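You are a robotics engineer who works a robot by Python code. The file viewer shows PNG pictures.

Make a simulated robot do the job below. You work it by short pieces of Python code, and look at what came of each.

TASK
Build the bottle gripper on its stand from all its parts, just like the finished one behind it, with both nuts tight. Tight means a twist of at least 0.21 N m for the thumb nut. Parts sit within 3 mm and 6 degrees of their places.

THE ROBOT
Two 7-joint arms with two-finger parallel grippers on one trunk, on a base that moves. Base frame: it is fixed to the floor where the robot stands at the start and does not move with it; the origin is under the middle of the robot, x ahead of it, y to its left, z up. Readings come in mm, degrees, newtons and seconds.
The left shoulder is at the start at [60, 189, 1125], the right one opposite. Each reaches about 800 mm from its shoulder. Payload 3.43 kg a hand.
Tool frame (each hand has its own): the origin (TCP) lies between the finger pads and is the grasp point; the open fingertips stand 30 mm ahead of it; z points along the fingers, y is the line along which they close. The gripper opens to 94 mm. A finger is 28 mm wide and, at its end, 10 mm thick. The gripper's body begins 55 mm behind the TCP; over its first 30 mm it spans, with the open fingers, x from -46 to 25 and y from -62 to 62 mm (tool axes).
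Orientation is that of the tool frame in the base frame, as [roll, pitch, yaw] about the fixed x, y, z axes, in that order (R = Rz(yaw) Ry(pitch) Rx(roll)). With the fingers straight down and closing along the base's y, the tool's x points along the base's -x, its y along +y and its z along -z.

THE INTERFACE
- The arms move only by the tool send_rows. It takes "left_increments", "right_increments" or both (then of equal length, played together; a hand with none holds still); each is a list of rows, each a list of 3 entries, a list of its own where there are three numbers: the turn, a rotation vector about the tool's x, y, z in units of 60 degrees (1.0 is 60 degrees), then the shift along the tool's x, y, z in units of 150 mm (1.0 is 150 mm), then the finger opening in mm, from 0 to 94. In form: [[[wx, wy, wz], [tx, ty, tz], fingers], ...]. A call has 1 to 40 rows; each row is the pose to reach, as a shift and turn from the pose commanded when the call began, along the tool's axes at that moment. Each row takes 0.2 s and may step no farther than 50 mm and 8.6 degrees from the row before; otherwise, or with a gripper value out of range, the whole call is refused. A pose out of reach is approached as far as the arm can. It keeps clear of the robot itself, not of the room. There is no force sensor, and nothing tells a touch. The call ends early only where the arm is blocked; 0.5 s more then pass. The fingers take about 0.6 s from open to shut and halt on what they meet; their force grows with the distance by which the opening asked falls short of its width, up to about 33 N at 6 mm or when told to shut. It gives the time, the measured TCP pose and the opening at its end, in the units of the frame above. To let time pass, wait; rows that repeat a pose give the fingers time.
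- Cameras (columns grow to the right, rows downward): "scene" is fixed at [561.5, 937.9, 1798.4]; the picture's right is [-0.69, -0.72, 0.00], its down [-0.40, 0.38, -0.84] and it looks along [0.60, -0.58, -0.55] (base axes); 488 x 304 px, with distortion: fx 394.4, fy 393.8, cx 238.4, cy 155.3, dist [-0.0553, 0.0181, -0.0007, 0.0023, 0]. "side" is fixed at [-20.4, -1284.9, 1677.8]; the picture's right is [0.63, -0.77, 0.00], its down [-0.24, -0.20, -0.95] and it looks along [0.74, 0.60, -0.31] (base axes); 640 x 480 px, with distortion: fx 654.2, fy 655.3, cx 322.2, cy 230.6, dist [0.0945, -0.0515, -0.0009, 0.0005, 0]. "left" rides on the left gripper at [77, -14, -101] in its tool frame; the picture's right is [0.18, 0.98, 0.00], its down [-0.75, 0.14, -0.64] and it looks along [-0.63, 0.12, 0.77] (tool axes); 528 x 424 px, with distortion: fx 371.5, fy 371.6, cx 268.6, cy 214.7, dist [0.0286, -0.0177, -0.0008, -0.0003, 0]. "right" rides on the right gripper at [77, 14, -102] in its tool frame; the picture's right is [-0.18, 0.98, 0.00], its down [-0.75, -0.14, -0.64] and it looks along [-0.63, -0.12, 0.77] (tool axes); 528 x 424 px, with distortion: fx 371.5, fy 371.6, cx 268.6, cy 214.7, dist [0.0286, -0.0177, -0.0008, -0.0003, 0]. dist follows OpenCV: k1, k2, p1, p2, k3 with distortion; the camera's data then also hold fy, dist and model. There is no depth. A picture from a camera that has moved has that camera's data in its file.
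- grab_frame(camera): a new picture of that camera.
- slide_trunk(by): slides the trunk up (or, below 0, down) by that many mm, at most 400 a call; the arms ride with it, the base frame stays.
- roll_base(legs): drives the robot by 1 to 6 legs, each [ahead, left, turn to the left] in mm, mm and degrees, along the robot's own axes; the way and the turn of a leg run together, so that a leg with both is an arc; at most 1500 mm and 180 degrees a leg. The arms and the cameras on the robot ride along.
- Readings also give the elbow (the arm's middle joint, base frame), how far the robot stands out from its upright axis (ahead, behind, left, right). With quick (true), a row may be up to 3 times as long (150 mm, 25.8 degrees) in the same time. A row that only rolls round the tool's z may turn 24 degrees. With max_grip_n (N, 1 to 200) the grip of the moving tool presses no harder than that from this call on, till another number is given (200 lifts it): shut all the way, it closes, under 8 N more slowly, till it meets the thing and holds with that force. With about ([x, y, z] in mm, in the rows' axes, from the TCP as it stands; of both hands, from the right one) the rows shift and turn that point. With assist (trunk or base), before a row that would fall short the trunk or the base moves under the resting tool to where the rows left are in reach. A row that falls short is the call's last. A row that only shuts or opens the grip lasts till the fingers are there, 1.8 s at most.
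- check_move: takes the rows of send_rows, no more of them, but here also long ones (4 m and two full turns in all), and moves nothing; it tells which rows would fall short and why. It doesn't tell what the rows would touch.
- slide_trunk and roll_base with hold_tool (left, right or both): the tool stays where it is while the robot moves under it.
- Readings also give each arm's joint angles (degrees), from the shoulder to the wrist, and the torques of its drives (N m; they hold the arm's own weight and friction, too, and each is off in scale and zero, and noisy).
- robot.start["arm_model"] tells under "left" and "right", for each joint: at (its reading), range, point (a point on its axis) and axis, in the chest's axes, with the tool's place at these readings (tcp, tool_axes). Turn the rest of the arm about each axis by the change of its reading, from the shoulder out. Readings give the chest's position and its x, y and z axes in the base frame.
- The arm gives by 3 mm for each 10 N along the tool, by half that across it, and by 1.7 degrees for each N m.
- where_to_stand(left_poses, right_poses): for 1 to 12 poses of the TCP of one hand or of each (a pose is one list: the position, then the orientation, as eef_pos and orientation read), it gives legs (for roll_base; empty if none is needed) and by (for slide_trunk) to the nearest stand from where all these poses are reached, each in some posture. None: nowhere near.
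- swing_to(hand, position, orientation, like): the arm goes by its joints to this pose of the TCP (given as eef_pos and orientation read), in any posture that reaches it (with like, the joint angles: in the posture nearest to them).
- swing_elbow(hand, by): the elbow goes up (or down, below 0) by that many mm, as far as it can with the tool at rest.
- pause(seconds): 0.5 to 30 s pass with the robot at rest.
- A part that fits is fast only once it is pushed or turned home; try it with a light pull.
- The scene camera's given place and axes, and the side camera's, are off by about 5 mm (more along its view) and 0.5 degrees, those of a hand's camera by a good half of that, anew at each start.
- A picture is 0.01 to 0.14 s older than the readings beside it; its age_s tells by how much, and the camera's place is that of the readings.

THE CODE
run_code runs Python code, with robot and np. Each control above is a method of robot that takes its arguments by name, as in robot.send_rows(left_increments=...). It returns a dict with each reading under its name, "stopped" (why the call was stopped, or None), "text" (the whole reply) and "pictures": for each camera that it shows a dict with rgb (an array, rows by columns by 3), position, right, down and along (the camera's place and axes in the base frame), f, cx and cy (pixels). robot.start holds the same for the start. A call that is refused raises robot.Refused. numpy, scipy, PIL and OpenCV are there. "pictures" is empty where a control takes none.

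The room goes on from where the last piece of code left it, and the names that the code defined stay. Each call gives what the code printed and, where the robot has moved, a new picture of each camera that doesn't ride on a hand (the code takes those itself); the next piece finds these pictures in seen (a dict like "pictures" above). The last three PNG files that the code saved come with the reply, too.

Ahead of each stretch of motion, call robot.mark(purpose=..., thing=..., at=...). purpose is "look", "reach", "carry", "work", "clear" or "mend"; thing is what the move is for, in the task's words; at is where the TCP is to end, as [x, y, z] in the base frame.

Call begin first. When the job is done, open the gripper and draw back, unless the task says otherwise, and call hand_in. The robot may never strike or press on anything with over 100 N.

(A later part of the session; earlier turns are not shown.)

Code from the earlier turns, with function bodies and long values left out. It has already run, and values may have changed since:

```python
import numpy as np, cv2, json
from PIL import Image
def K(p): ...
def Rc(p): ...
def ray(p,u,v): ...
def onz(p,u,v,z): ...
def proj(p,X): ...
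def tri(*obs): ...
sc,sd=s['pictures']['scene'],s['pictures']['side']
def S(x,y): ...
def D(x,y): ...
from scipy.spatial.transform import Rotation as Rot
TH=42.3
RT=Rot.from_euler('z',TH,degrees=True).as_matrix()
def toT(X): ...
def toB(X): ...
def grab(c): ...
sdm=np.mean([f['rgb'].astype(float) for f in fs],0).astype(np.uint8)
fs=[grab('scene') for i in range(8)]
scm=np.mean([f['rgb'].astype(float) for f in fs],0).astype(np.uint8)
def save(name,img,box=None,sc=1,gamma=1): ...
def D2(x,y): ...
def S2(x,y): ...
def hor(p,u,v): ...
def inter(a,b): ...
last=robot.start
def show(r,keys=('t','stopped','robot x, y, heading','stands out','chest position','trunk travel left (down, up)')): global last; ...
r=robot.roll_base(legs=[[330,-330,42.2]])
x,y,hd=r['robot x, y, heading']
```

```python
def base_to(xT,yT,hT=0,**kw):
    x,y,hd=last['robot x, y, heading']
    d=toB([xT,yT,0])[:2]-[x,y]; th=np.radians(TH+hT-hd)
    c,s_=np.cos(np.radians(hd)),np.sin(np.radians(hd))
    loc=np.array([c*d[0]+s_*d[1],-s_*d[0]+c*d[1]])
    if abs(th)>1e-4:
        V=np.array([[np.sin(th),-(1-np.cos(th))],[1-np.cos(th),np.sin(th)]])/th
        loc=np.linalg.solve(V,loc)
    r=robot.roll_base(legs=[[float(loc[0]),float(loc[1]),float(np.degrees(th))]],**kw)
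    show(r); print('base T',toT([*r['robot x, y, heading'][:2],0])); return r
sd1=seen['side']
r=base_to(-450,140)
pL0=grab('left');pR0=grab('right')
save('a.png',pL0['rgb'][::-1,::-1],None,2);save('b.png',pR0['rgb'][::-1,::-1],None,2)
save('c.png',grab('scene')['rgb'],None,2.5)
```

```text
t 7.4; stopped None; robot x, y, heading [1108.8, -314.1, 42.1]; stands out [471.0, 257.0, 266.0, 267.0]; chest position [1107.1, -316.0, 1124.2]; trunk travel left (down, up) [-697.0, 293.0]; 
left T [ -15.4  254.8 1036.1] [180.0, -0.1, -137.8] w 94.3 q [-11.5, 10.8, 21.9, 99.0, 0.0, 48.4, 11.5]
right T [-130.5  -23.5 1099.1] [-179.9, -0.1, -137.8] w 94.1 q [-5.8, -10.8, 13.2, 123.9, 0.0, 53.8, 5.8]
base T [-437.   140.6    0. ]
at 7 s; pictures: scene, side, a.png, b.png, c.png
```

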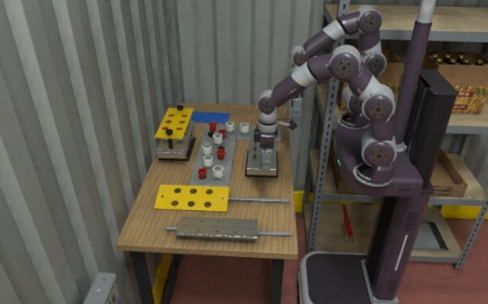

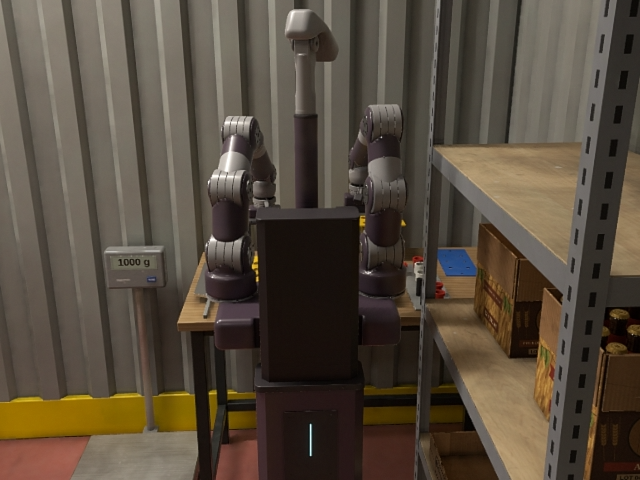

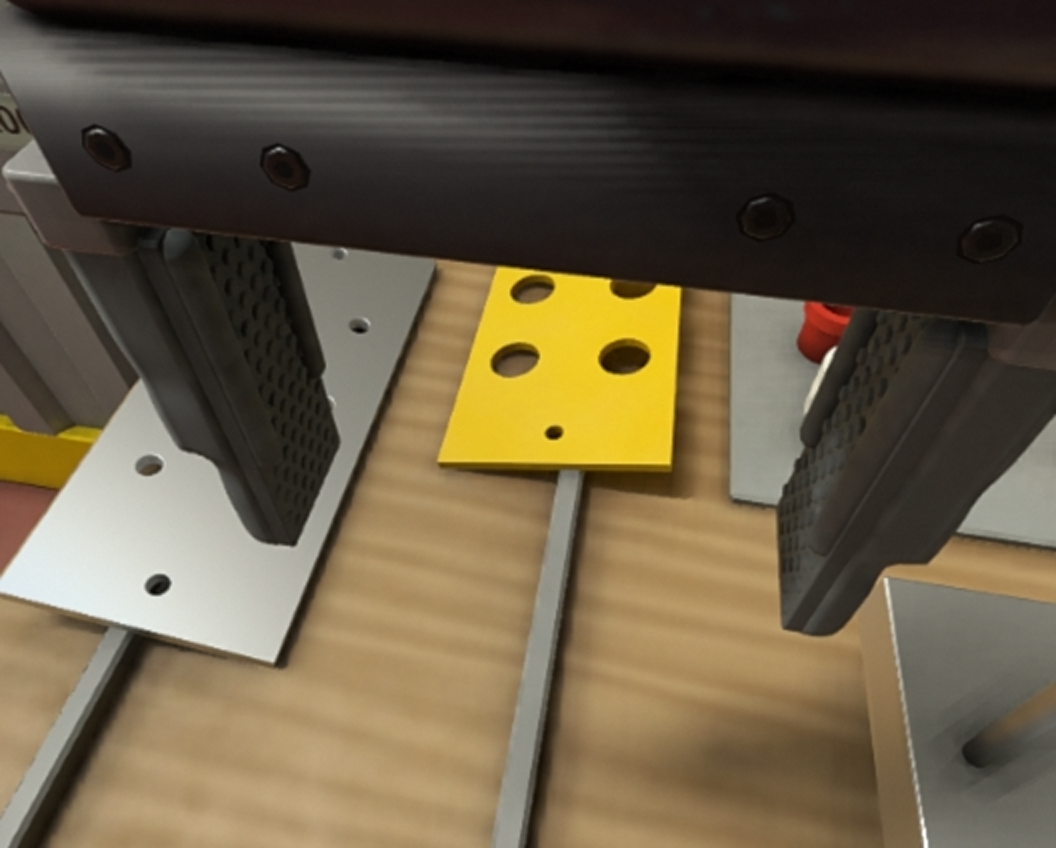

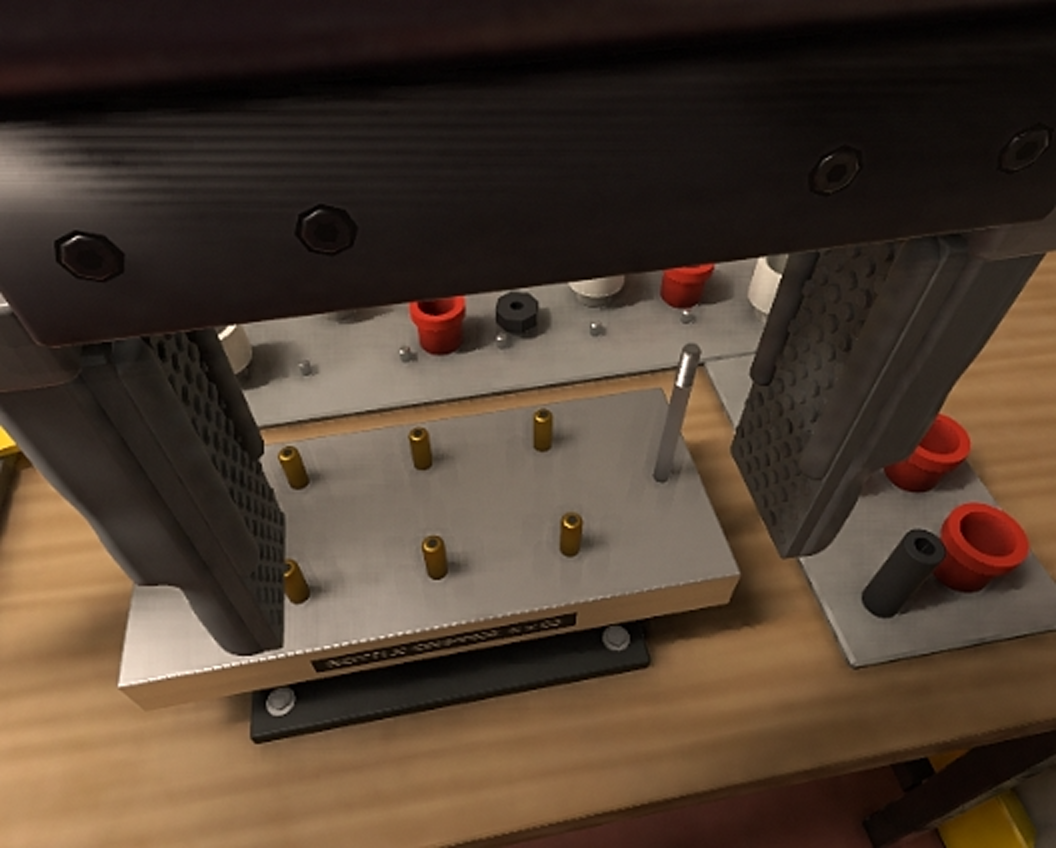

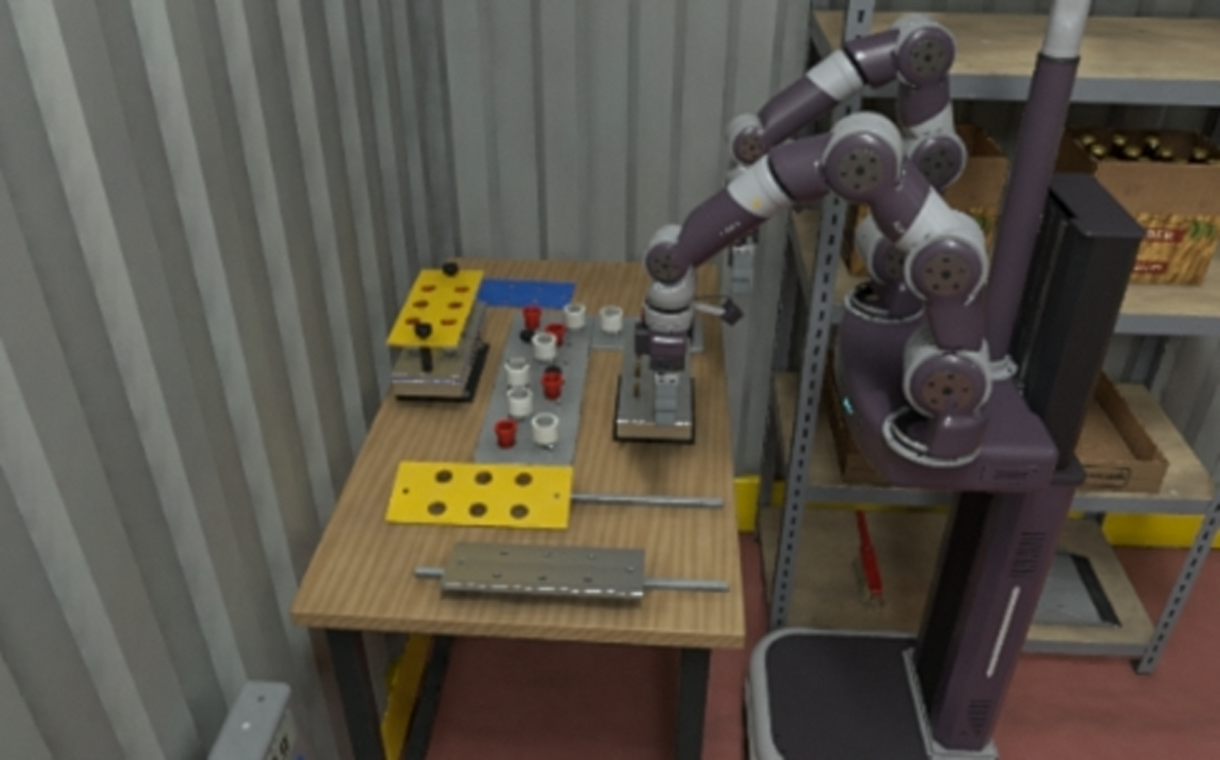

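```python
def P(p,x,y,sc=2,box=(0,0)):
    # pixel in a 180-degree-turned, cropped, scaled hand picture -> raw pixel
    u=box[0]+(x+.5)/sc-.5; v=box[1]+(y+.5)/sc-.5
    return (p,527-u,423-v)
def hs(name,p,box=None,sc=2,gamma=1): save(name,p['rgb'][::-1,::-1],box,sc,gamma)
for n,(x,y) in dict(n1=(420,433),n2=(542,414),n3=(433,541),n4=(571,518),n5=(289,452)).items(): print(n,toT(onz(*P(pR0,x,y),908)))
print('rod top',toT(onz(*P(pR0,691,350),973)),'rod base',toT(onz(*P(pR0,661,477),884)))
for n,(x,y) in dict(fl=(118,686),fr=(738,573),br=(661,389)).items(): print(n,toT(onz(*P(pR0,x,y),884)))
print('L rod base',toT(onz(*P(pL0,975,752),884)),'L corner',toT(onz(*P(pL0,886,578),884)))
print('yellow',toT(onz(*P(pL0,440,462),819)),toT(onz(*P(pL0,671,465),842)),'grey',toT(onz(*P(pL0,276,661),819)))
AM=robot.start['arm_model']
def fk(h,q,full=False):
    m=AM[h];T=np.eye(4);pts=[]
    for i in range(7):
        a=np.array(m['axis'][i],float);a/=np.linalg.norm(a);p=np.array(m['point'][i],float)
        pts.append((T@[*p,1])[:3])
        R=Rot.from_rotvec(a*np.radians(q[i]-m['at'][i])).as_matrix()
        A=np.eye(4);A[:3,:3]=R;A[:3,3]=p-R@p;T=T@A
    p=(T@[*m['tcp'],1])[:3];R=T[:3,:3]@np.array(m['tool_axes']).T
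    return (p,R,np.array(pts)) if full else (p,R)
for h in('left','right'):
    p,R=fk(h,last[h+'_joint angles']);C=np.array(last['chest axes']).T
    print(h,C@p+last['chest position'],last[h+'_eef_pos'])
sc2=grab('scene')
for n,(x,y,yy) in dict(chest_front=(838,390,140),chest_fl=(885,480,400),chest_rl=(1055,490,400),col_front=(960,492,240),col_bot=(915,735,240)).items():
    o,d=ray(sc2,x/2.5,y/2.5);o=toT(o);d=d@RT;print(n,o+d*(yy-o[1])/d[1])
print('base',toT(onz(sc2,746/2.5,690/2.5,250)),toT(onz(sc2,800/2.5,628/2.5,250)))
hs('a.png',pR0,(130,120,400,330),5);hs('b.png',pL0,(0,120,370,350),4)
```

```text
n1 [ 32.7  -4.2 908. ]
n2 [ 33.6 -67.3 908. ]
n3 [-30.6  -3.6 908. ]
n4 [-30.3 -67.6 908. ]
n5 [ 32.7  60.6 908. ]
rod top [   3.9 -125.2  973. ] rod base [  -0.2 -124.2  884. ]
fl [-61. 136. 884.]
fr [ -59.8 -142.8  884. ]
br [  59.  -143.1  884. ]
L rod base [  3.9 111.3 884. ] L corner [ 62.5 131.1 884. ]
yellow [129.7 326.  819. ] [132.5 207.8 842. ] grey [ 12.2 369.6 819. ]
left [1341.4   52.1 1036.2] [1343.8, 54.1, 1036.1]
right [1444.7 -230.6 1100.5] [1446.0, -229.2, 1099.1]
chest_front [-284.2  140.   959.3]
chest_fl [-306.8  400.   989.7]
chest_rl [-529.   400.   984.3]
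col_front [-470.4  240.   847.3]
col_bot [-507.2  240.   268.1]
base [-202.5  138.9  250. ] [-324.3  -32.   250. ]
at 7 s; pictures: a.png, b.png
```

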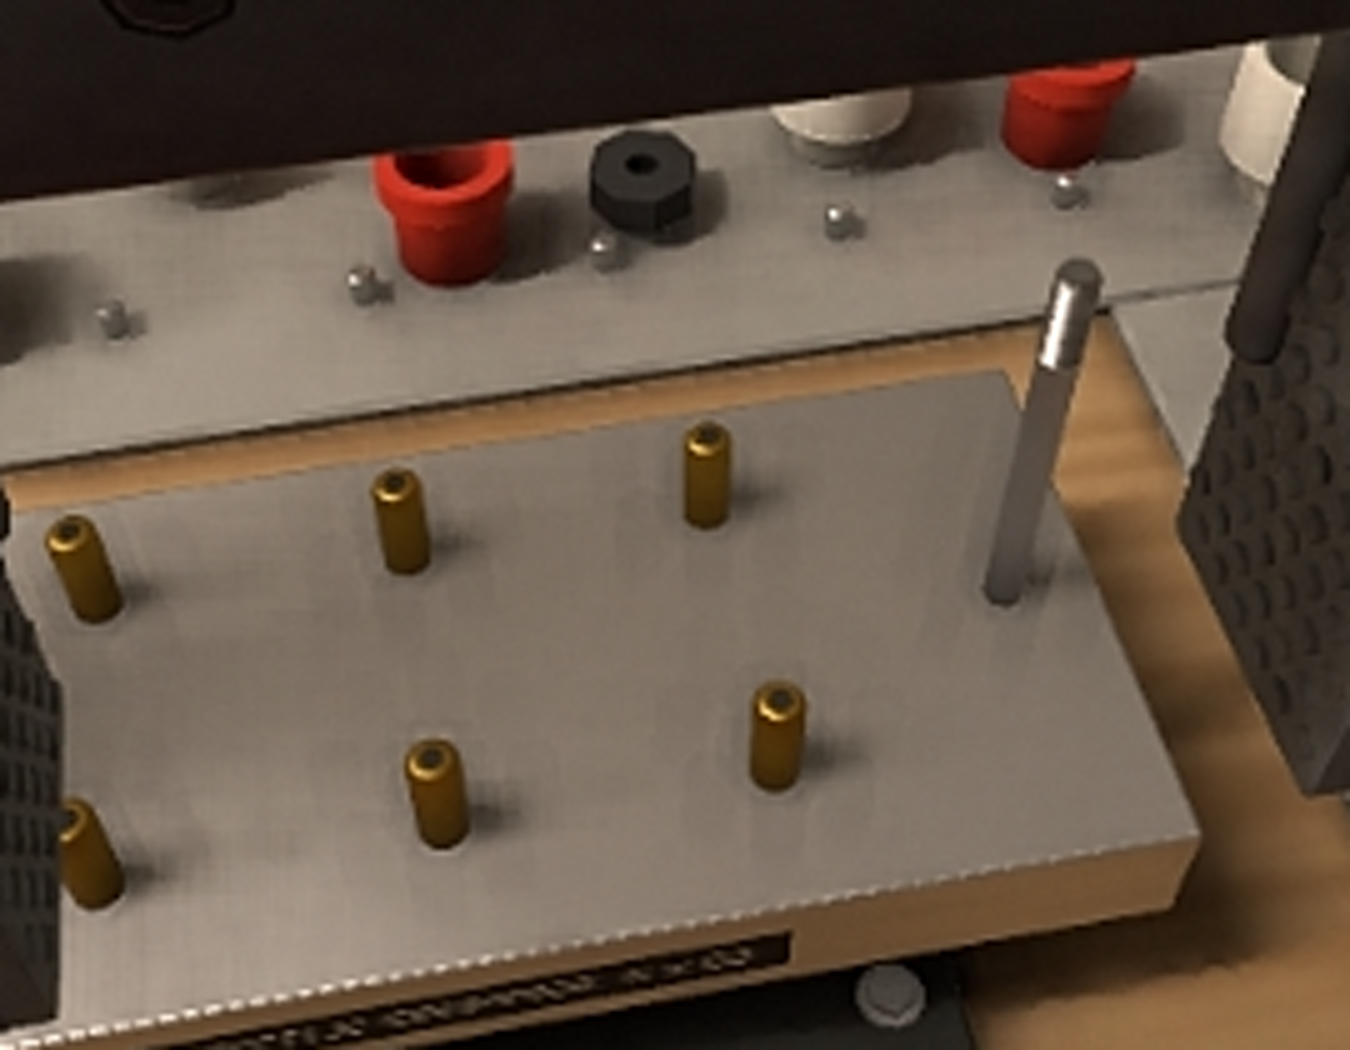

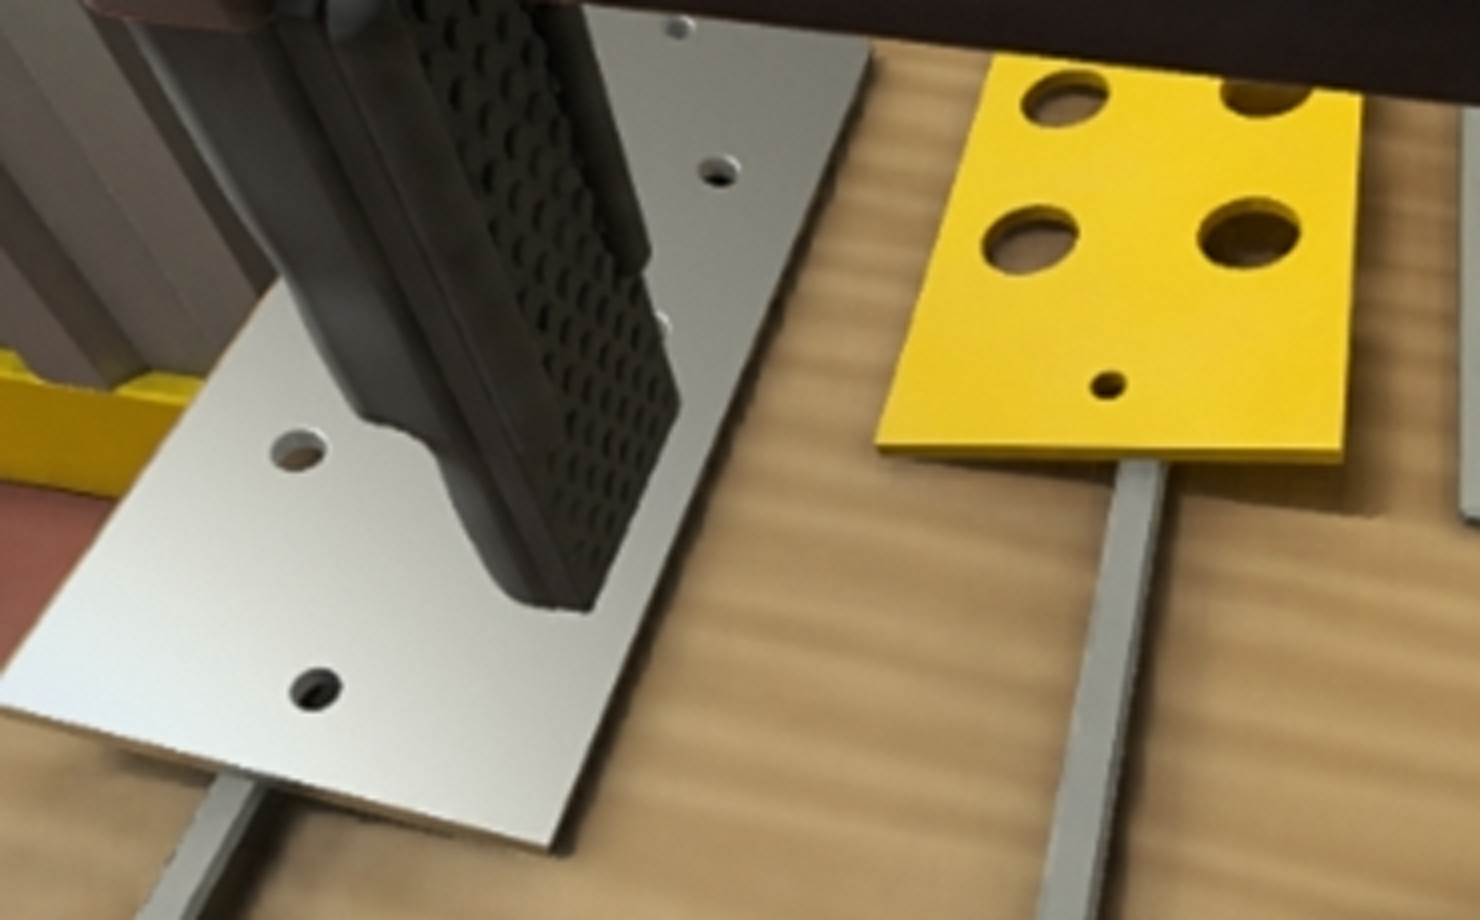

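```python
from scipy.optimize import least_squares
def plane(p,u,v,ax,val):
    o,d=ray(p,u,v);o=toT(o);d=d@RT;return o+d*(val-o[ax])/d[ax]
for n,(u,v,ax,val) in dict(a=(55,473,0,-960),b=(115,470,1,440),c=(137,400,1,480),d=(52,437,0,-960)).items(): print(n,plane(sd1,u,v,ax,val))
sd2=grab('side')
print(plane(sd2,217,350,0,-535),plane(sd2,400,345,0,-535),plane(sd2,217,318,0,-535))
# tool geometry from the hand picture (tool frame)
def pose(r,h):
    return toT(r[h+'_eef_pos']), RT.T@Rot.from_euler('xyz',r[h+'_orientation'],degrees=True).as_matrix()
def toolpt(p,r,h,x,y,ax,val,sc=2,box=(0,0)):
    o,d=ray(*P(p,x,y,sc,box));pp,R=pose(r,h);o=R.T@(toT(o)-pp);d=R.T@(d@RT);return o+d*(val-o[ax])/d[ax]
for n,(x,y,ax,val) in dict(hl=(80,215,2,-55),hr=(1030,322,2,-55),carrier=(45,247,2,-55),tipL=(294,544,2,30),tipLb=(340,441,2,30),tipLo=(265,540,2,30),tipR=(783,628,2,30),tipRo=(835,630,2,30),stepL=(180,448,0,14),stepR=(932,563,0,14),stepL2=(215,465,0,14)).items(): print(n,toolpt(pL0,last,'left',x,y,ax,val))
def ik(h,p,R,base,dz=0,q0=None,n=1):
    # p,R in T; base=(x,y,heading) in T
    Rb=Rot.from_euler('z',base[2],degrees=True).as_matrix()
    pc=Rb.T@(np.array(p,float)-[base[0],base[1],1124.5+dz]);Rc_=Rb.T@R
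    rg=np.array(AM[h]['range']);best=None
    q0=np.array(last[h+'_joint angles'] if q0 is None else q0,float)
    rs=np.random.RandomState(0)
    for k in range(n):
        qs=np.clip(q0 if k==0 else rs.uniform(rg[:,0],rg[:,1]),rg[:,0]+1.1,rg[:,1]-1.1)
        def f(q):
            a,b=fk(h,q);return np.r_[a-pc,3*np.degrees(Rot.from_matrix(b@Rc_.T).as_rotvec()),0.003*(q-qs)]
        o=least_squares(f,qs,bounds=(rg[:,0]+1,rg[:,1]-1));e=np.linalg.norm(o.fun[:6])
        c=e*100+np.linalg.norm(o.x-q0)
        if best is None or c<best[0]: best=(c,o.x,e)
    q=best[1];pts=fk(h,q,True)[2]@Rb.T+[base[0],base[1],1124.5+dz]
    return q,round(best[2],1),pts
def ax(z,y):
    z=np.array(z,float);z/=np.linalg.norm(z);y=np.array(y,float);y=y-z*(y@z);y/=np.linalg.norm(y);return np.c_[np.cross(y,z),y,z]
def rz(a): return Rot.from_euler('z',a,degrees=True).as_matrix()
def rx(a): return Rot.from_euler('x',a,degrees=True).as_matrix()
def ry(a): return Rot.from_euler('y',a,degrees=True).as_matrix()
DOWN=ax([0,0,-1],[0,1,0])
for b,dz in(((-160,130,0),70),((-180,130,0),70),((-160,130,10),70)):
  for p in([300,-425,842],[300,-425,900],[100,-400,842],[-95,-380,842]):
    q,e,pts=ik('right',p,DOWN,b,dz);print(b,p,q,e)
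Rp=ry(-14)@ax([0,-1,0],[0,0,1])
for b,dz in(((-437,130,0),0),((-500,130,0),0),((-500,130,0),70),((-550,130,0),0),((-550,130,0),70)):
    q,e,pts=ik('right',[-190,-325,812],Rp,b,dz,n=8);print(b,dz,q,e,pts[[2,3,5]].round().tolist())
    for z in(990,897):
        q2,e,pts=ik('right',[-55,-105,z],ax([1,0,0],[0,0,1]),b,dz,q0=q);print('   place',q2,e,pts[[2,3,5]].round().tolist())
```

```text
a [-960.   581.8  941. ]
b [-1100.    440.   1047.9]
c [-797.6  480.   972.2]
d [-960.   579.  1010.9]
[-535.   356.   932.9] [-535.   -76.7  933.5] [-535.   352.3 1015. ]
hl [ 20.8  44.2 -55. ]
hr [ 20.2 -49.9 -55. ]
carrier [ 26.4  44.6 -55. ]
tipL [11.  45.3 30. ]
tipLb [-15.9  45.1  30. ]
tipLo [11.2 51.4 30. ]
tipR [ 11.1 -50.9  30. ]
tipRo [  9.7 -60.3  30. ]
stepL [14.  56.  -3.1]
stepR [ 14.  -63.   -3.9]
stepL2 [14.  50.9  0.4]
(-160, 130, 0) [300, -425, 842] [ 42.4  81.9   1.2  49.   -0.   48.  -42.4] 0.0
(-160, 130, 0) [300, -425, 900] [ 42.4  72.1   2.8  55.   -0.   50.1 -42.4] 0.0
(-160, 130, 0) [100, -400, 842] [ 59.5  51.5  25.3  87.   -0.2  16.4 -59.4] 0.0
(-160, 130, 0) [-95, -380, 842] [ 89.   52.5  16.1 111.4 -47.2   0.1 -41.8] 0.0
(-180, 130, 0) [300, -425, 842] [ 41.   87.9  -2.6  41.2  -0.   53.6 -41. ] 0.0
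(-180, 130, 0) [300, -425, 900] [ 41.   82.5 -11.9  55.4  -0.   54.  -41. ] 0.1
(-180, 130, 0) [100, -400, 842] [ 57.1  53.1  23.7  85.1  -0.1  18.2 -57. ] 0.0
(-180, 130, 0) [-95, -380, 842] [ 85.4  53.2  14.8 111.9 -45.4   0.1 -40. ] 0.0
(-160, 130, 10) [300, -425, 842] [ 55.8  77.5   4.1  54.6  -0.1  43.8 -45.8] 0.0
(-160, 130, 10) [300, -425, 900] [ 55.8  68.2   5.3  60.1  -0.1  46.5 -45.8] 0.0
(-160, 130, 10) [100, -400, 842] [ 74.5  51.   25.7  87.6  -0.2  15.8 -64.3] 0.0
(-160, 130, 10) [-95, -380, 842] [104.5  43.7  33.2  97.   -0.6   6.1 -93.9] 0.0
(-437, 130, 0) 0 [ 18.1  52.1  83.9  54.1  72.1 -93.1 113.6] 0.0 [[-259.0, -98.0, 1223.0], [-178.0, -124.0, 1084.0], [-190.0, -120.0, 812.0]]
   place [  21.5    4.    82.3  110.5  -22.4 -105.6   83.7] 0.0 [[-368.0, -63.0, 1283.0], [-218.0, -122.0, 1259.0], [-260.0, -105.0, 990.0]]
   place [  21.5   24.8   94.    81.8  -22.8 -109.    82.2] 0.0 [[-316.0, -83.0, 1269.0], [-202.0, -128.0, 1163.0], [-260.0, -105.0, 897.0]]
(-500, 130, 0) 0 [ 13.8  55.5  76.8  48.   76.2 -90.1 104.3] 0.0 [[-314.0, -90.0, 1215.0], [-223.0, -112.0, 1083.0], [-190.0, -120.0, 812.0]]
   place [ 14.4   8.1  76.6 102.  -14.5 -96.4  88.4] 0.0 [[-420.0, -64.0, 1282.0], [-263.0, -104.0, 1263.0], [-260.0, -105.0, 990.0]]
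   place [  14.4   26.8   87.8   75.9  -14.6 -100.1   87.4] 0.0 [[-372.0, -76.0, 1267.0], [-246.0, -109.0, 1169.0], [-260.0, -105.0, 897.0]]
(-500, 130, 0) 70 [ 13.8  76.9  67.8  34.3  76.2 -89.7 102.9] 0.0 [[-291.0, -95.0, 1231.0], [-229.0, -111.0, 1082.0], [-190.0, -120.0, 812.0]]
   place [  14.4   26.2   79.4   87.3  -14.8 -102.5   86.7] 0.0 [[-373.0, -76.0, 1338.0], [-234.0, -112.0, 1261.0], [-260.0, -105.0, 990.0]]
   place [  14.4   47.4   85.8   58.8  -14.7 -101.5   87. ] 0.0 [[-328.0, -88.0, 1303.0], [-239.0, -111.0, 1169.0], [-260.0, -105.0, 897.0]]
(-550, 130, 0) 0 [ 11.5  60.2  69.9  42.3  78.6 -88.5  96.5] 0.0 [[-356.0, -86.0, 1204.0], [-259.0, -106.0, 1076.0], [-190.0, -120.0, 812.0]]
   place [ 11.4  12.6  72.3  94.1 -11.4 -88.9  90.2] 0.0 [[-457.0, -65.0, 1280.0], [-299.0, -97.0, 1260.0], [-260.0, -105.0, 990.0]]
   place [ 11.4  31.3  80.8  71.3 -11.4 -93.2  89.3] 0.0 [[-410.0, -75.0, 1261.0], [-279.0, -101.0, 1169.0], [-260.0, -105.0, 897.0]]
(-550, 130, 0) 70 [ 11.5  81.6  59.   30.6  78.6 -88.2  95.3] 0.0 [[-337.0, -90.0, 1219.0], [-265.0, -105.0, 1074.0], [-190.0, -120.0, 812.0]]
   place [ 11.4  30.8  72.   83.  -11.4 -95.7  88.9] 0.0 [[-411.0, -75.0, 1332.0], [-267.0, -104.0, 1263.0], [-260.0, -105.0, 990.0]]
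   place [ 11.4  51.3  76.5  57.9 -11.4 -95.6  88.9] 0.0 [[-370.0, -83.0, 1294.0], [-267.0, -104.0, 1170.0], [-260.0, -105.0, 897.0]]
at 7 s; pictures: none, as the robot has not moved
```

```python
from scipy.spatial.transform import Slerp
CMD={}
def sync(h=None):
    for k in ([h] if h else ['left','right']):
        p,R=pose(last,k); w=CMD[k][2] if k in CMD else 94.
        CMD[k]=(p,R,w)
def rv(R): return Rot.from_matrix(R).as_rotvec()
def W(p=None,R=None,w=None,v=42,a=7.5,r=0): return dict(p=p,R=R,w=w,v=v,a=a,r=r)
def path(h,wps,start=None,acc=22.):
    """rows (p,R,w), 0.2 s apart; v mm/row, a deg/row, r corner radius"""
    p,R,w=start or CMD[h];N=[(np.array(p,float),R,w)]
    for q in wps:
        p=np.array(q['p'],float) if q['p'] is not None else p;R=q['R'] if q['R'] is not None else R;w=q['w'] if q['w'] is not None else w
        N.append((np.array(p,float),R,w))
    def mix(A,B,t): return (A[0]+t*(B[0]-A[0]),A[1]@Rot.from_rotvec(t*rv(A[1].T@B[1])).as_matrix(),A[2]+t*(B[2]-A[2]))
    dense=[(N[0],wps[0])];cur=N[0]
    for i,q in enumerate(wps):
        A,B=N[i],N[i+1]
        if q['r']>0 and i+1<len(wps):
            C=N[i+2];l1=np.linalg.norm(B[0]-A[0]);l2=np.linalg.norm(C[0]-B[0])
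            a=mix(B,A,min(q['r']/max(l1,1e-6),.5));c=mix(B,C,min(q['r']/max(l2,1e-6),.5))
            for t in np.linspace(0,1,41)[1:]: dense.append((mix(cur,a,t),q))
            for t in np.linspace(0,1,41)[1:]:
                n=wps[i+1];dense.append((mix(mix(a,B,t),mix(B,c,t),t),dict(v=q['v']+(n['v']-q['v'])*t,a=q['a']+(n['a']-q['a'])*t)))
            cur=c
        else:
            for t in np.linspace(0,1,61)[1:]: dense.append((mix(cur,B,t),q))
            cur=B
    n=len(dense);ds=np.zeros(n);vm=np.zeros(n)
    for i in range(1,n):
        A,B=dense[i-1][0],dense[i][0];q=dense[i][1]
        d=np.linalg.norm(B[0]-A[0]);r_=rv(A[1].T@B[1]);an=np.degrees(np.linalg.norm(r_))
        ds[i]=max(d,an*4,abs(B[2]-A[2])*.6,1e-6);dt=max(d/q['v'],an/q['a'],abs(B[2]-A[2])/35,1e-8);vm[i]=ds[i]/dt
    v=vm.copy();v[0]=0
    for i in range(1,n): v[i]=min(v[i],np.sqrt(v[i-1]**2+2*acc*ds[i]))
    v[-1]=0
    for i in range(n-2,0,-1): v[i]=min(v[i],np.sqrt(v[i+1]**2+2*acc*ds[i+1]))
    T=np.r_[0,np.cumsum(np.maximum(ds[1:]/np.maximum((v[1:]+v[:-1])/2,1e-3),ds[1:]/vm[1:]))]
    m=max(1,int(np.ceil(T[-1]-1e-6)));out=[]
    for t in np.linspace(0,T[-1],m+1)[1:]:
        j=min(max(np.searchsorted(T,t),1),n-1);out.append(mix(dense[j-1][0],dense[j][0],np.clip((t-T[j-1])/max(T[j]-T[j-1],1e-12),0,1)))
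    return out
def torows(ps,start):
    p0,R0,_=start;rows=[];prev=np.zeros(3)
    for p,R,w in ps:
        r=rv(R0.T@R);n=np.linalg.norm(r)
        if n>1e-6:
            r=min([r,r-2*np.pi*r/n],key=lambda c:np.linalg.norm(c-prev))
        prev=r
        rows.append([(np.degrees(r)/60).tolist(),(R0.T@(p-p0)/150).tolist(),float(np.clip(w,0,94))])
    return rows
def play(L=None,R=None,check=False,quiet=False,**kw):
    global last
    ps={k:list(v) for k,v in(('left',L),('right',R)) if v}
    n=max(len(v) for v in ps.values())
    for v in ps.values(): v+= [v[-1]]*(n-len(v))
    if check:
        st=max(1,int(np.ceil(n/40)))
        return robot.check_move(**{k+'_increments':torows(v[::-1][::st][::-1],CMD[k]) for k,v in ps.items()})['text']
    for i in range(0,n,40):
        r=robot.send_rows(**{k+'_increments':torows(v[i:i+40],CMD[k]) for k,v in ps.items()},**kw);last=r
        for k,v in ps.items(): CMD[k]=v[i:i+40][-1]
        if r['stopped']: print('STOPPED',r['stopped'],r['text'][:600]);break
    if not quiet:
        for k in ps: rep(k)
    return r
def rep(k):
    p,R=pose(last,k);c=CMD[k]
    print(k,'t',last['t'],'at',p,'err',p-c[0],'rot err',np.round(np.degrees(rv(R@c[1].T)),2).tolist(),'w',last[k+'_gripper_width'],'q',last[k+'_joint angles'],'tq',last[k+'_joint torques'],'chest z',last['chest position'][2])
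def go(h,*wps,**kw): return play(**{h[0].upper():path(h,list(wps))},**kw)
def mark(purpose,thing,pT): robot.mark(purpose=purpose,thing=thing,at=[float(x) for x in toB(pT)])
PICS=[]
def snap(h,tag=''):
    p=dict(grab(h));p['h']=h;p['tag']=tag
    if h in('left','right'): p['tcp']=pose(last,h);p['w']=last[h+'_gripper_width']
    PICS.append(p);return p
pL0.update(h='left',tag='first',tcp=pose(last,'left'),w=94.3);pR0.update(h='right',tag='first',tcp=pose(last,'right'),w=94.1);PICS+= [pL0,pR0]
mark('reach','blue gasket',[147,-33,1190])
show(robot.slide_trunk(by=90))
r=base_to(-165,132)
sync()
pL1=snap('left','in');pR1=snap('right','in')
hs('a.png',pL1);hs('b.png',pR1);save('c.png',grab('scene')['rgb'],(100,0,420,304),3.5)
```

```text
t 9.1; stopped None; robot x, y, heading [1108.8, -314.1, 42.1]; stands out [471.0, 257.0, 266.0, 267.0]; chest position [1108.4, -315.1, 1214.4]; trunk travel left (down, up) [-787.0, 203.0]; 
left T [ -16.3  254.4 1125.8] [180.0, -0.1, -137.8] w 94.3 q [-11.6, 10.9, 21.7, 99.1, 0.0, 48.4, 11.6]
right T [-130.5  -23.9 1190.1] [-179.9, -0.1, -137.8] w 94.1 q [-5.7, -10.8, 13.2, 124.0, 0.0, 53.7, 5.7]
t 11.5; stopped None; robot x, y, heading [1312.4, -139.0, 42.4]; stands out [473.0, 262.0, 266.0, 266.0]; chest position [1315.2, -136.9, 1215.2]; trunk travel left (down, up) [-787.0, 203.0]; 
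left T [ 256.   248.7 1124.8] [179.9, -0.1, -137.4] w 94.3 q [-11.6, 10.9, 21.7, 99.1, 0.0, 48.5, 11.6]
right T [ 143.6  -28.3 1189.4] [-180.0, -0.3, -137.4] w 94.1 q [-5.8, -10.7, 13.1, 123.9, 0.0, 53.8, 5.8]
base T [-168.6  133.1    0. ]
at 12 s; pictures: scene, side, a.png, b.png, c.png
```

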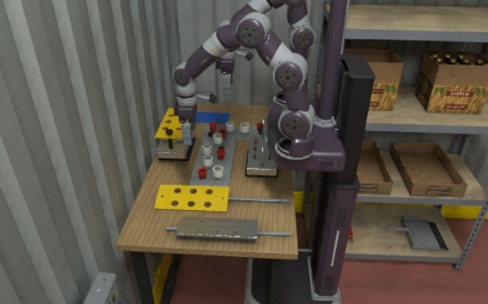

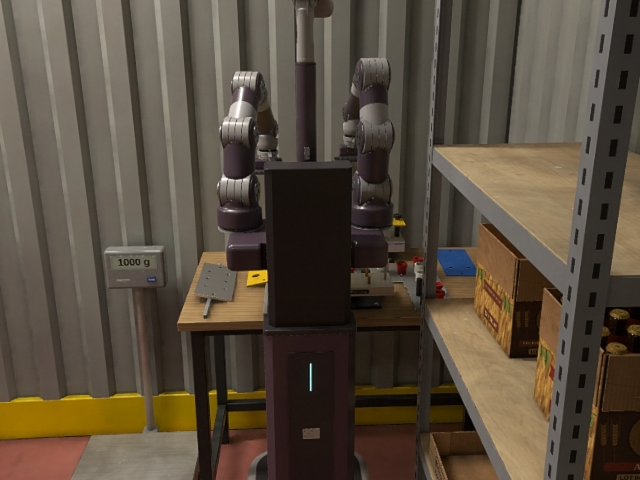

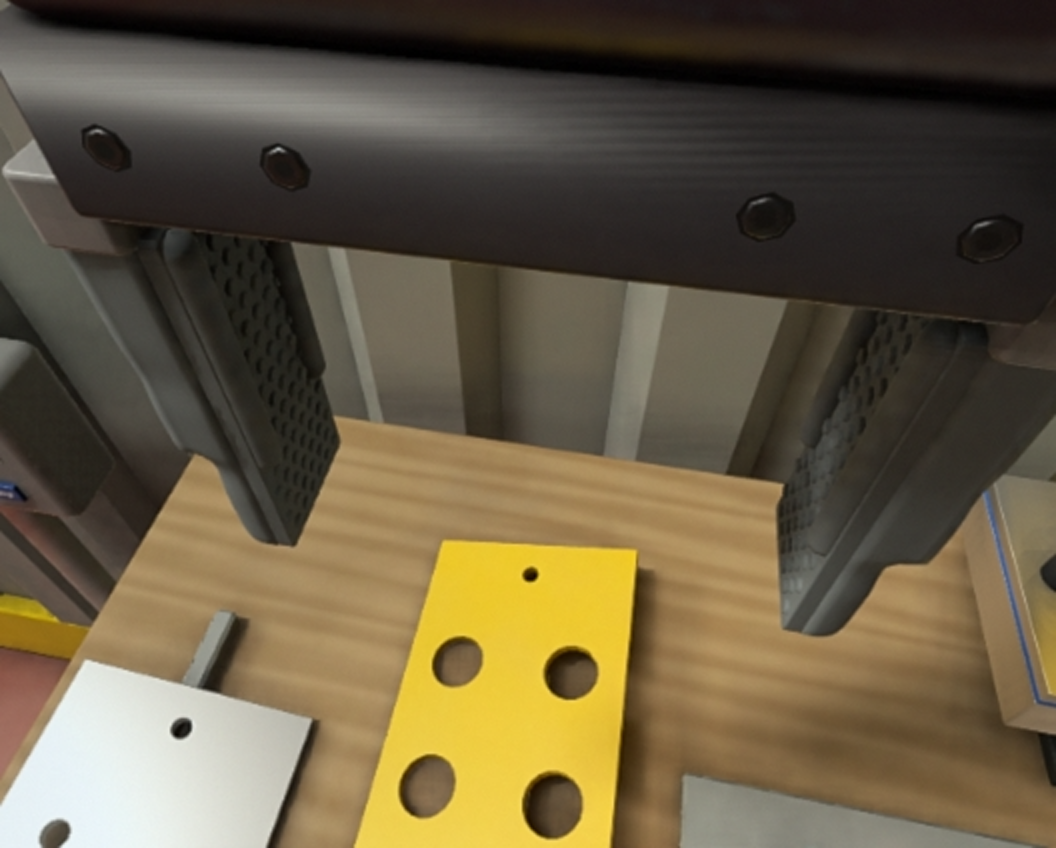

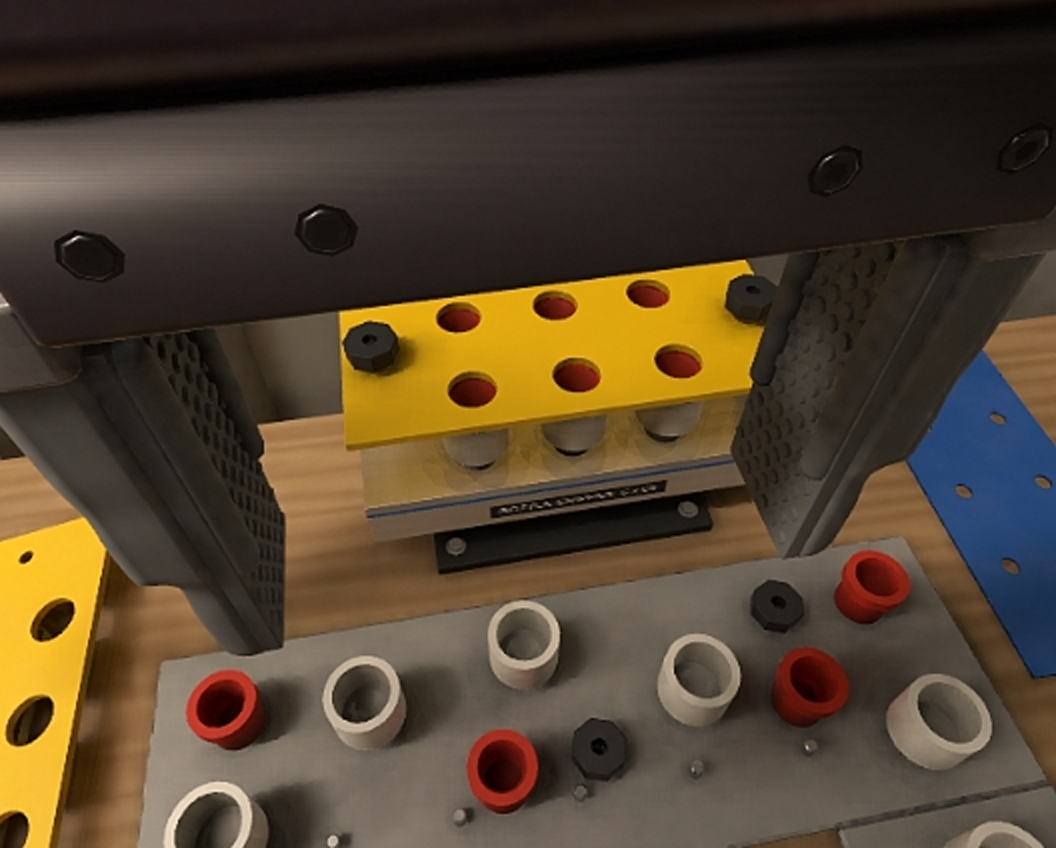

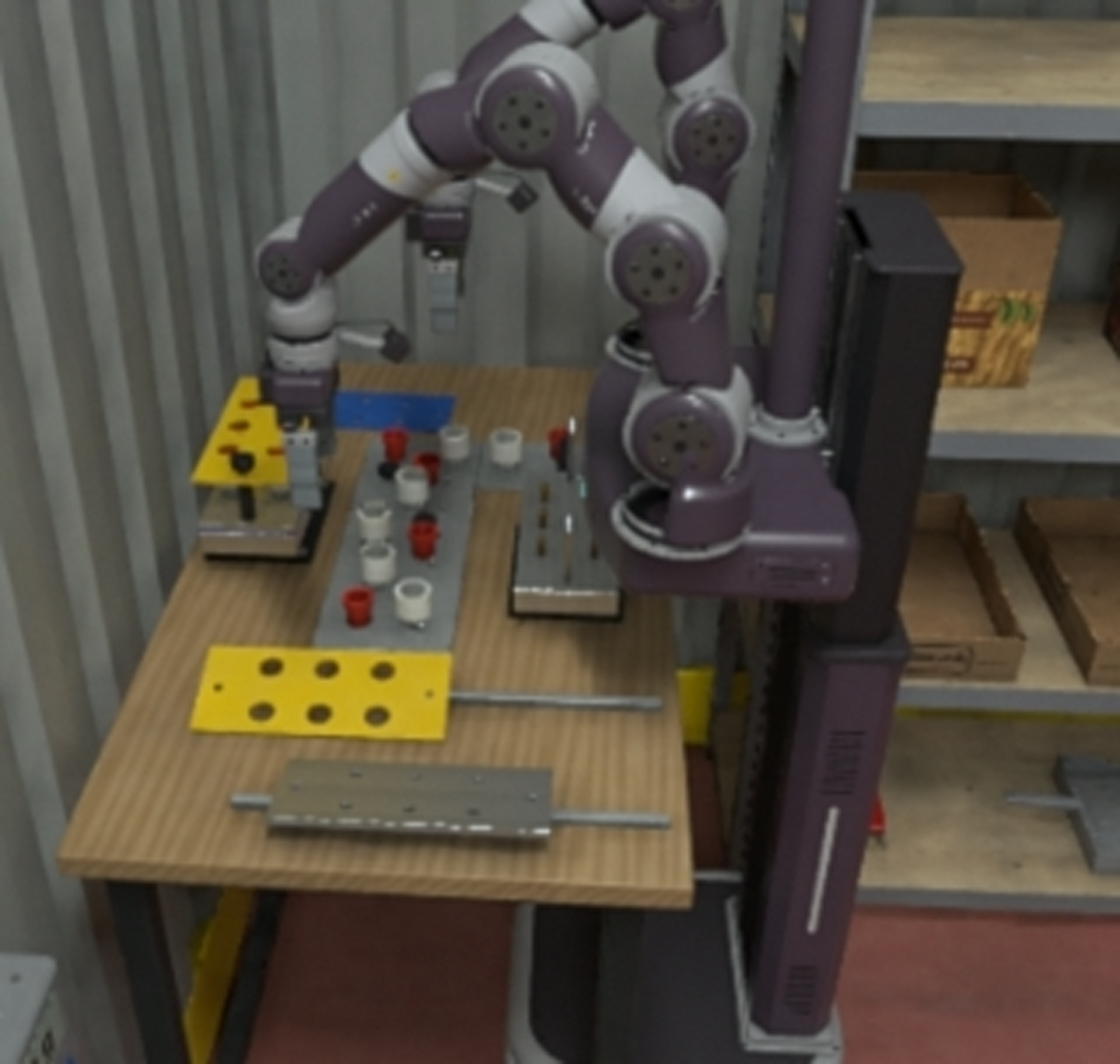

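```python
hs('a.png',pR1,(160,120,400,300),5,0.7)
wps=[W([255,-405,1000],rz(-2)@DOWN,70)]
print(play(R=path('right',wps),check=True))
mark('reach','blue gasket',[300,-425,842])
go('right',*wps)
pR2=snap('right','gasket');hs('b.png',pR2,None,2.5)
```

```text
every row is in reach
right t 14.7 at [ 253.9 -404.6 1000.3] err [-1.1  0.4  0.3] rot err [0.2, -0.11, 0.0] w 73.0 q [44.5, 50.5, 11.1, 71.3, 0.2, 47.0, -42.3] tq [-0.85, -16.6, -9.67, -3.94, -0.02, 0.05, 0.01] chest z 1220.4
at 15 s; pictures: scene, side, a.png, b.png
```

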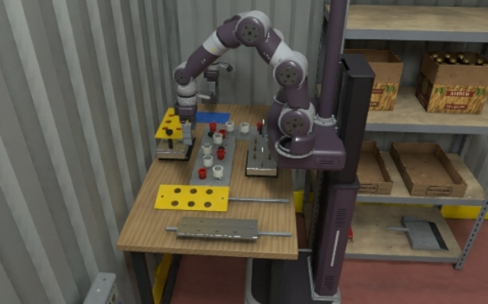

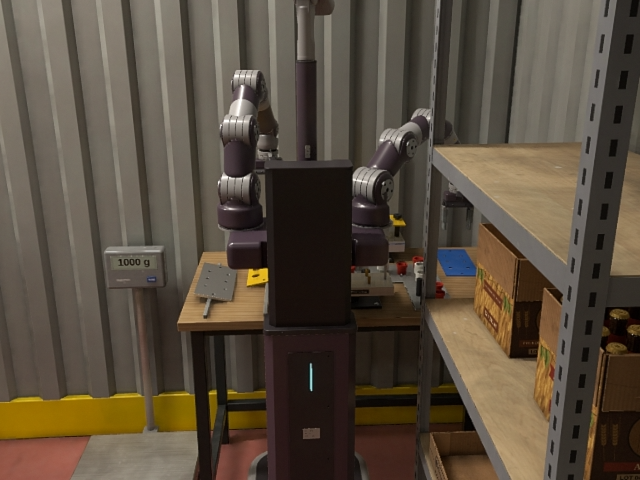

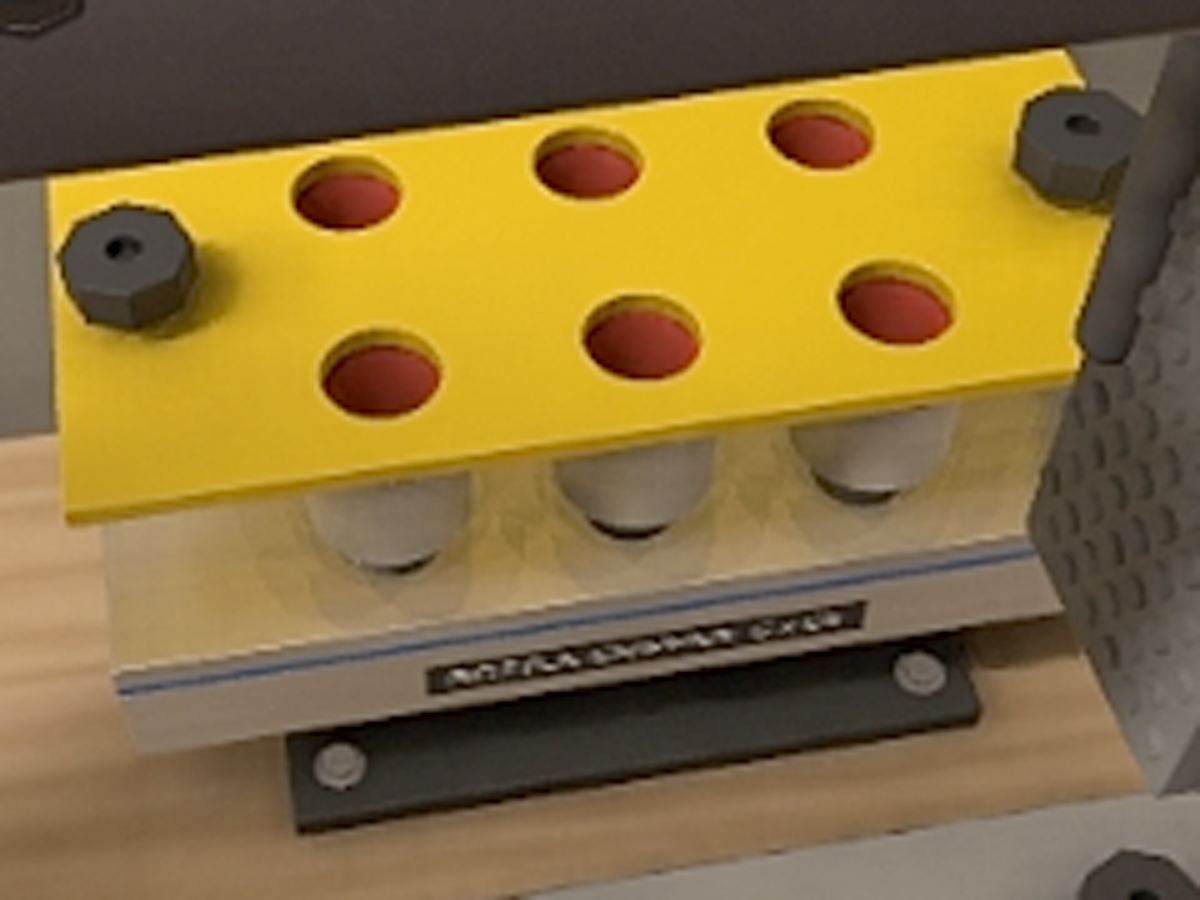

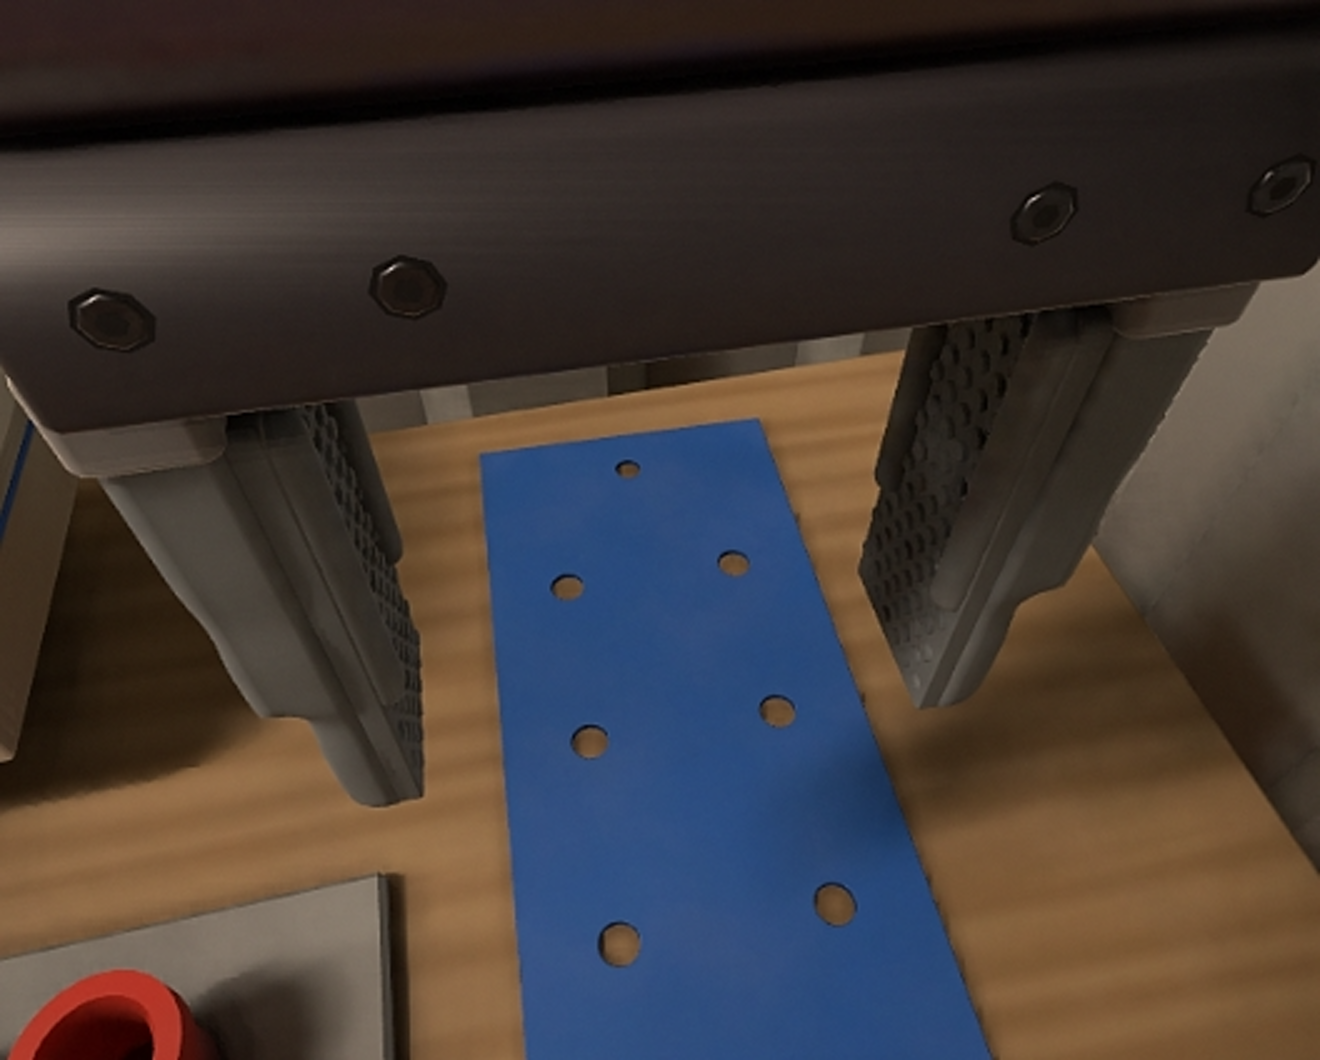

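```python
def triT(*obs):
    X,e=tri(*obs);return toT(X),e
def onT(p,u,v,z): return toT(onz(p,u,v,z))
def projT(p,X): return proj(p,toB(X))
def blue_holes(p,minA=15):
    im=p['rgb'].astype(float);f=(im[...,2]-im[...,0])
    m=(f>5).astype(np.uint8);n,l,st,c=cv2.connectedComponentsWithStats(1-m,connectivity=4);out=[]
    for i in range(1,n):
        if minA<st[i,4]<2500 and 0.5<st[i,4]/(st[i,2]*st[i,3]) :
            ring=cv2.dilate((l==i).astype(np.uint8),np.ones((7,7)))>0
            if np.median(f[ring&(l!=i)])>25: out.append((*c[i],st[i,4]))
    return out
for p in(pR1,pR2):
    for u,v,a in blue_holes(p): print(round(u,1),round(v,1),a,onT(p,u,v,812))
print(triT(P(pR1,963,491),P(pR2,590,742,2.5)),triT(P(pR1,1009,566),P(pR2,619,944,2.5)),triT(P(pR1,997,417),P(pR2,734,563,2.5)))
print('corners',onT(*P(pR2,481,454,2.5),812),onT(*P(pR2,758,419,2.5),812),'board',triT(P(pR1,903,537),P(pR2,378,877,2.5)),'tableR',onT(*P(pR2,1319,870,2.5),810))
for n,(x,y,ax_,val) in dict(tipL=(284,648,2,30),tipLb=(285,513,2,30),tipR=(783,558,2,30),tipRb=(732,452,2,30)).items(): print(n,toolpt(pR2,last,'right',x,y,ax_,val) if 0 else '')
def tp(p,x,y,ax_,val,sc=2,box=(0,0)):
    o,d=ray(*P(p,x,y,sc,box));pp,R=p['tcp'];o=R.T@(toT(o)-pp);d=R.T@(d@RT);return o+d*(val-o[ax_])/d[ax_]
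for n,(x,y) in dict(tipL=(284,648),tipLb=(285,513),tipR=(783,558),tipRb=(732,452)).items(): print(n,tp(pR1,x,y,2,30))
print('cam in tool',[ (p['tcp'][1].T@(toT(p['position'])-p['tcp'][0])) for p in PICS])
print(grab('right').keys(), robot.grab_frame(camera='right')['right_gripper_width'] if 'right_gripper_width' in robot.grab_frame(camera='right') else robot.grab_frame(camera='right').keys())
```

```text
22.4 140.2 38 [ 259.1 -409.   812. ]
45.7 177.6 30 [ 323.5 -412.1  812. ]
6.0 182.1 28 [ 320.4 -477.   812. ]
28.5 214.0 22 [ 385.1 -480.5  812. ]
279.4 45.5 210 [ 257.  -398.3  812. ]
193.6 61.5 195 [ 254.  -463.5  812. ]
291.4 126.4 133 [ 322.1 -401.3  812. ]
216.2 138.7 120 [ 319.2 -466.8  812. ]
300.3 188.2 85 [ 387.3 -404.5  812. ]
234.0 197.8 77 [ 384.4 -469.7  812. ]
276.4 235.3 35 [ 442.8 -439.6  812. ]
(array([ 315.9, -400.8,  825.6]), [0.5, 0.5]) (array([ 253.7, -397.7,  825.2]), [0.2, 0.2]) (array([ 375.7, -466.3,  826.4]), [1.1, 1.1])
corners [ 465.9 -379.9  812. ] [ 460.4 -503.1  812. ] board (array([ 285.3, -333.7,  830.5]), [0.2, 0.2]) tableR [ 232.4 -613.2  810. ]
tipL 
tipLb 
tipR 
tipRb 
tipL [15.6 44.9 30. ]
tipLb [-14.   45.1  30. ]
tipR [ 15.  -52.4  30. ]
tipRb [-11.9 -52.3  30. ]
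cam in tool [array([  78.2,  -13.8, -101.8]), array([  76.4,   14.3, -102.4]), array([  77.9,  -12.5, -102.8]), array([  78. ,   13.3, -101.8]), array([  78.1,   13.6, -100.8])]
dict_keys(['position', 'right', 'down', 'along', 'f', 'cx', 'cy', 'fy', 'dist', 'model', 'age_s', 'rgb']) dict_keys(['stopped', 'text', 'taken', 'pictures'])
at 15 s; pictures: none, as the robot has not moved
```

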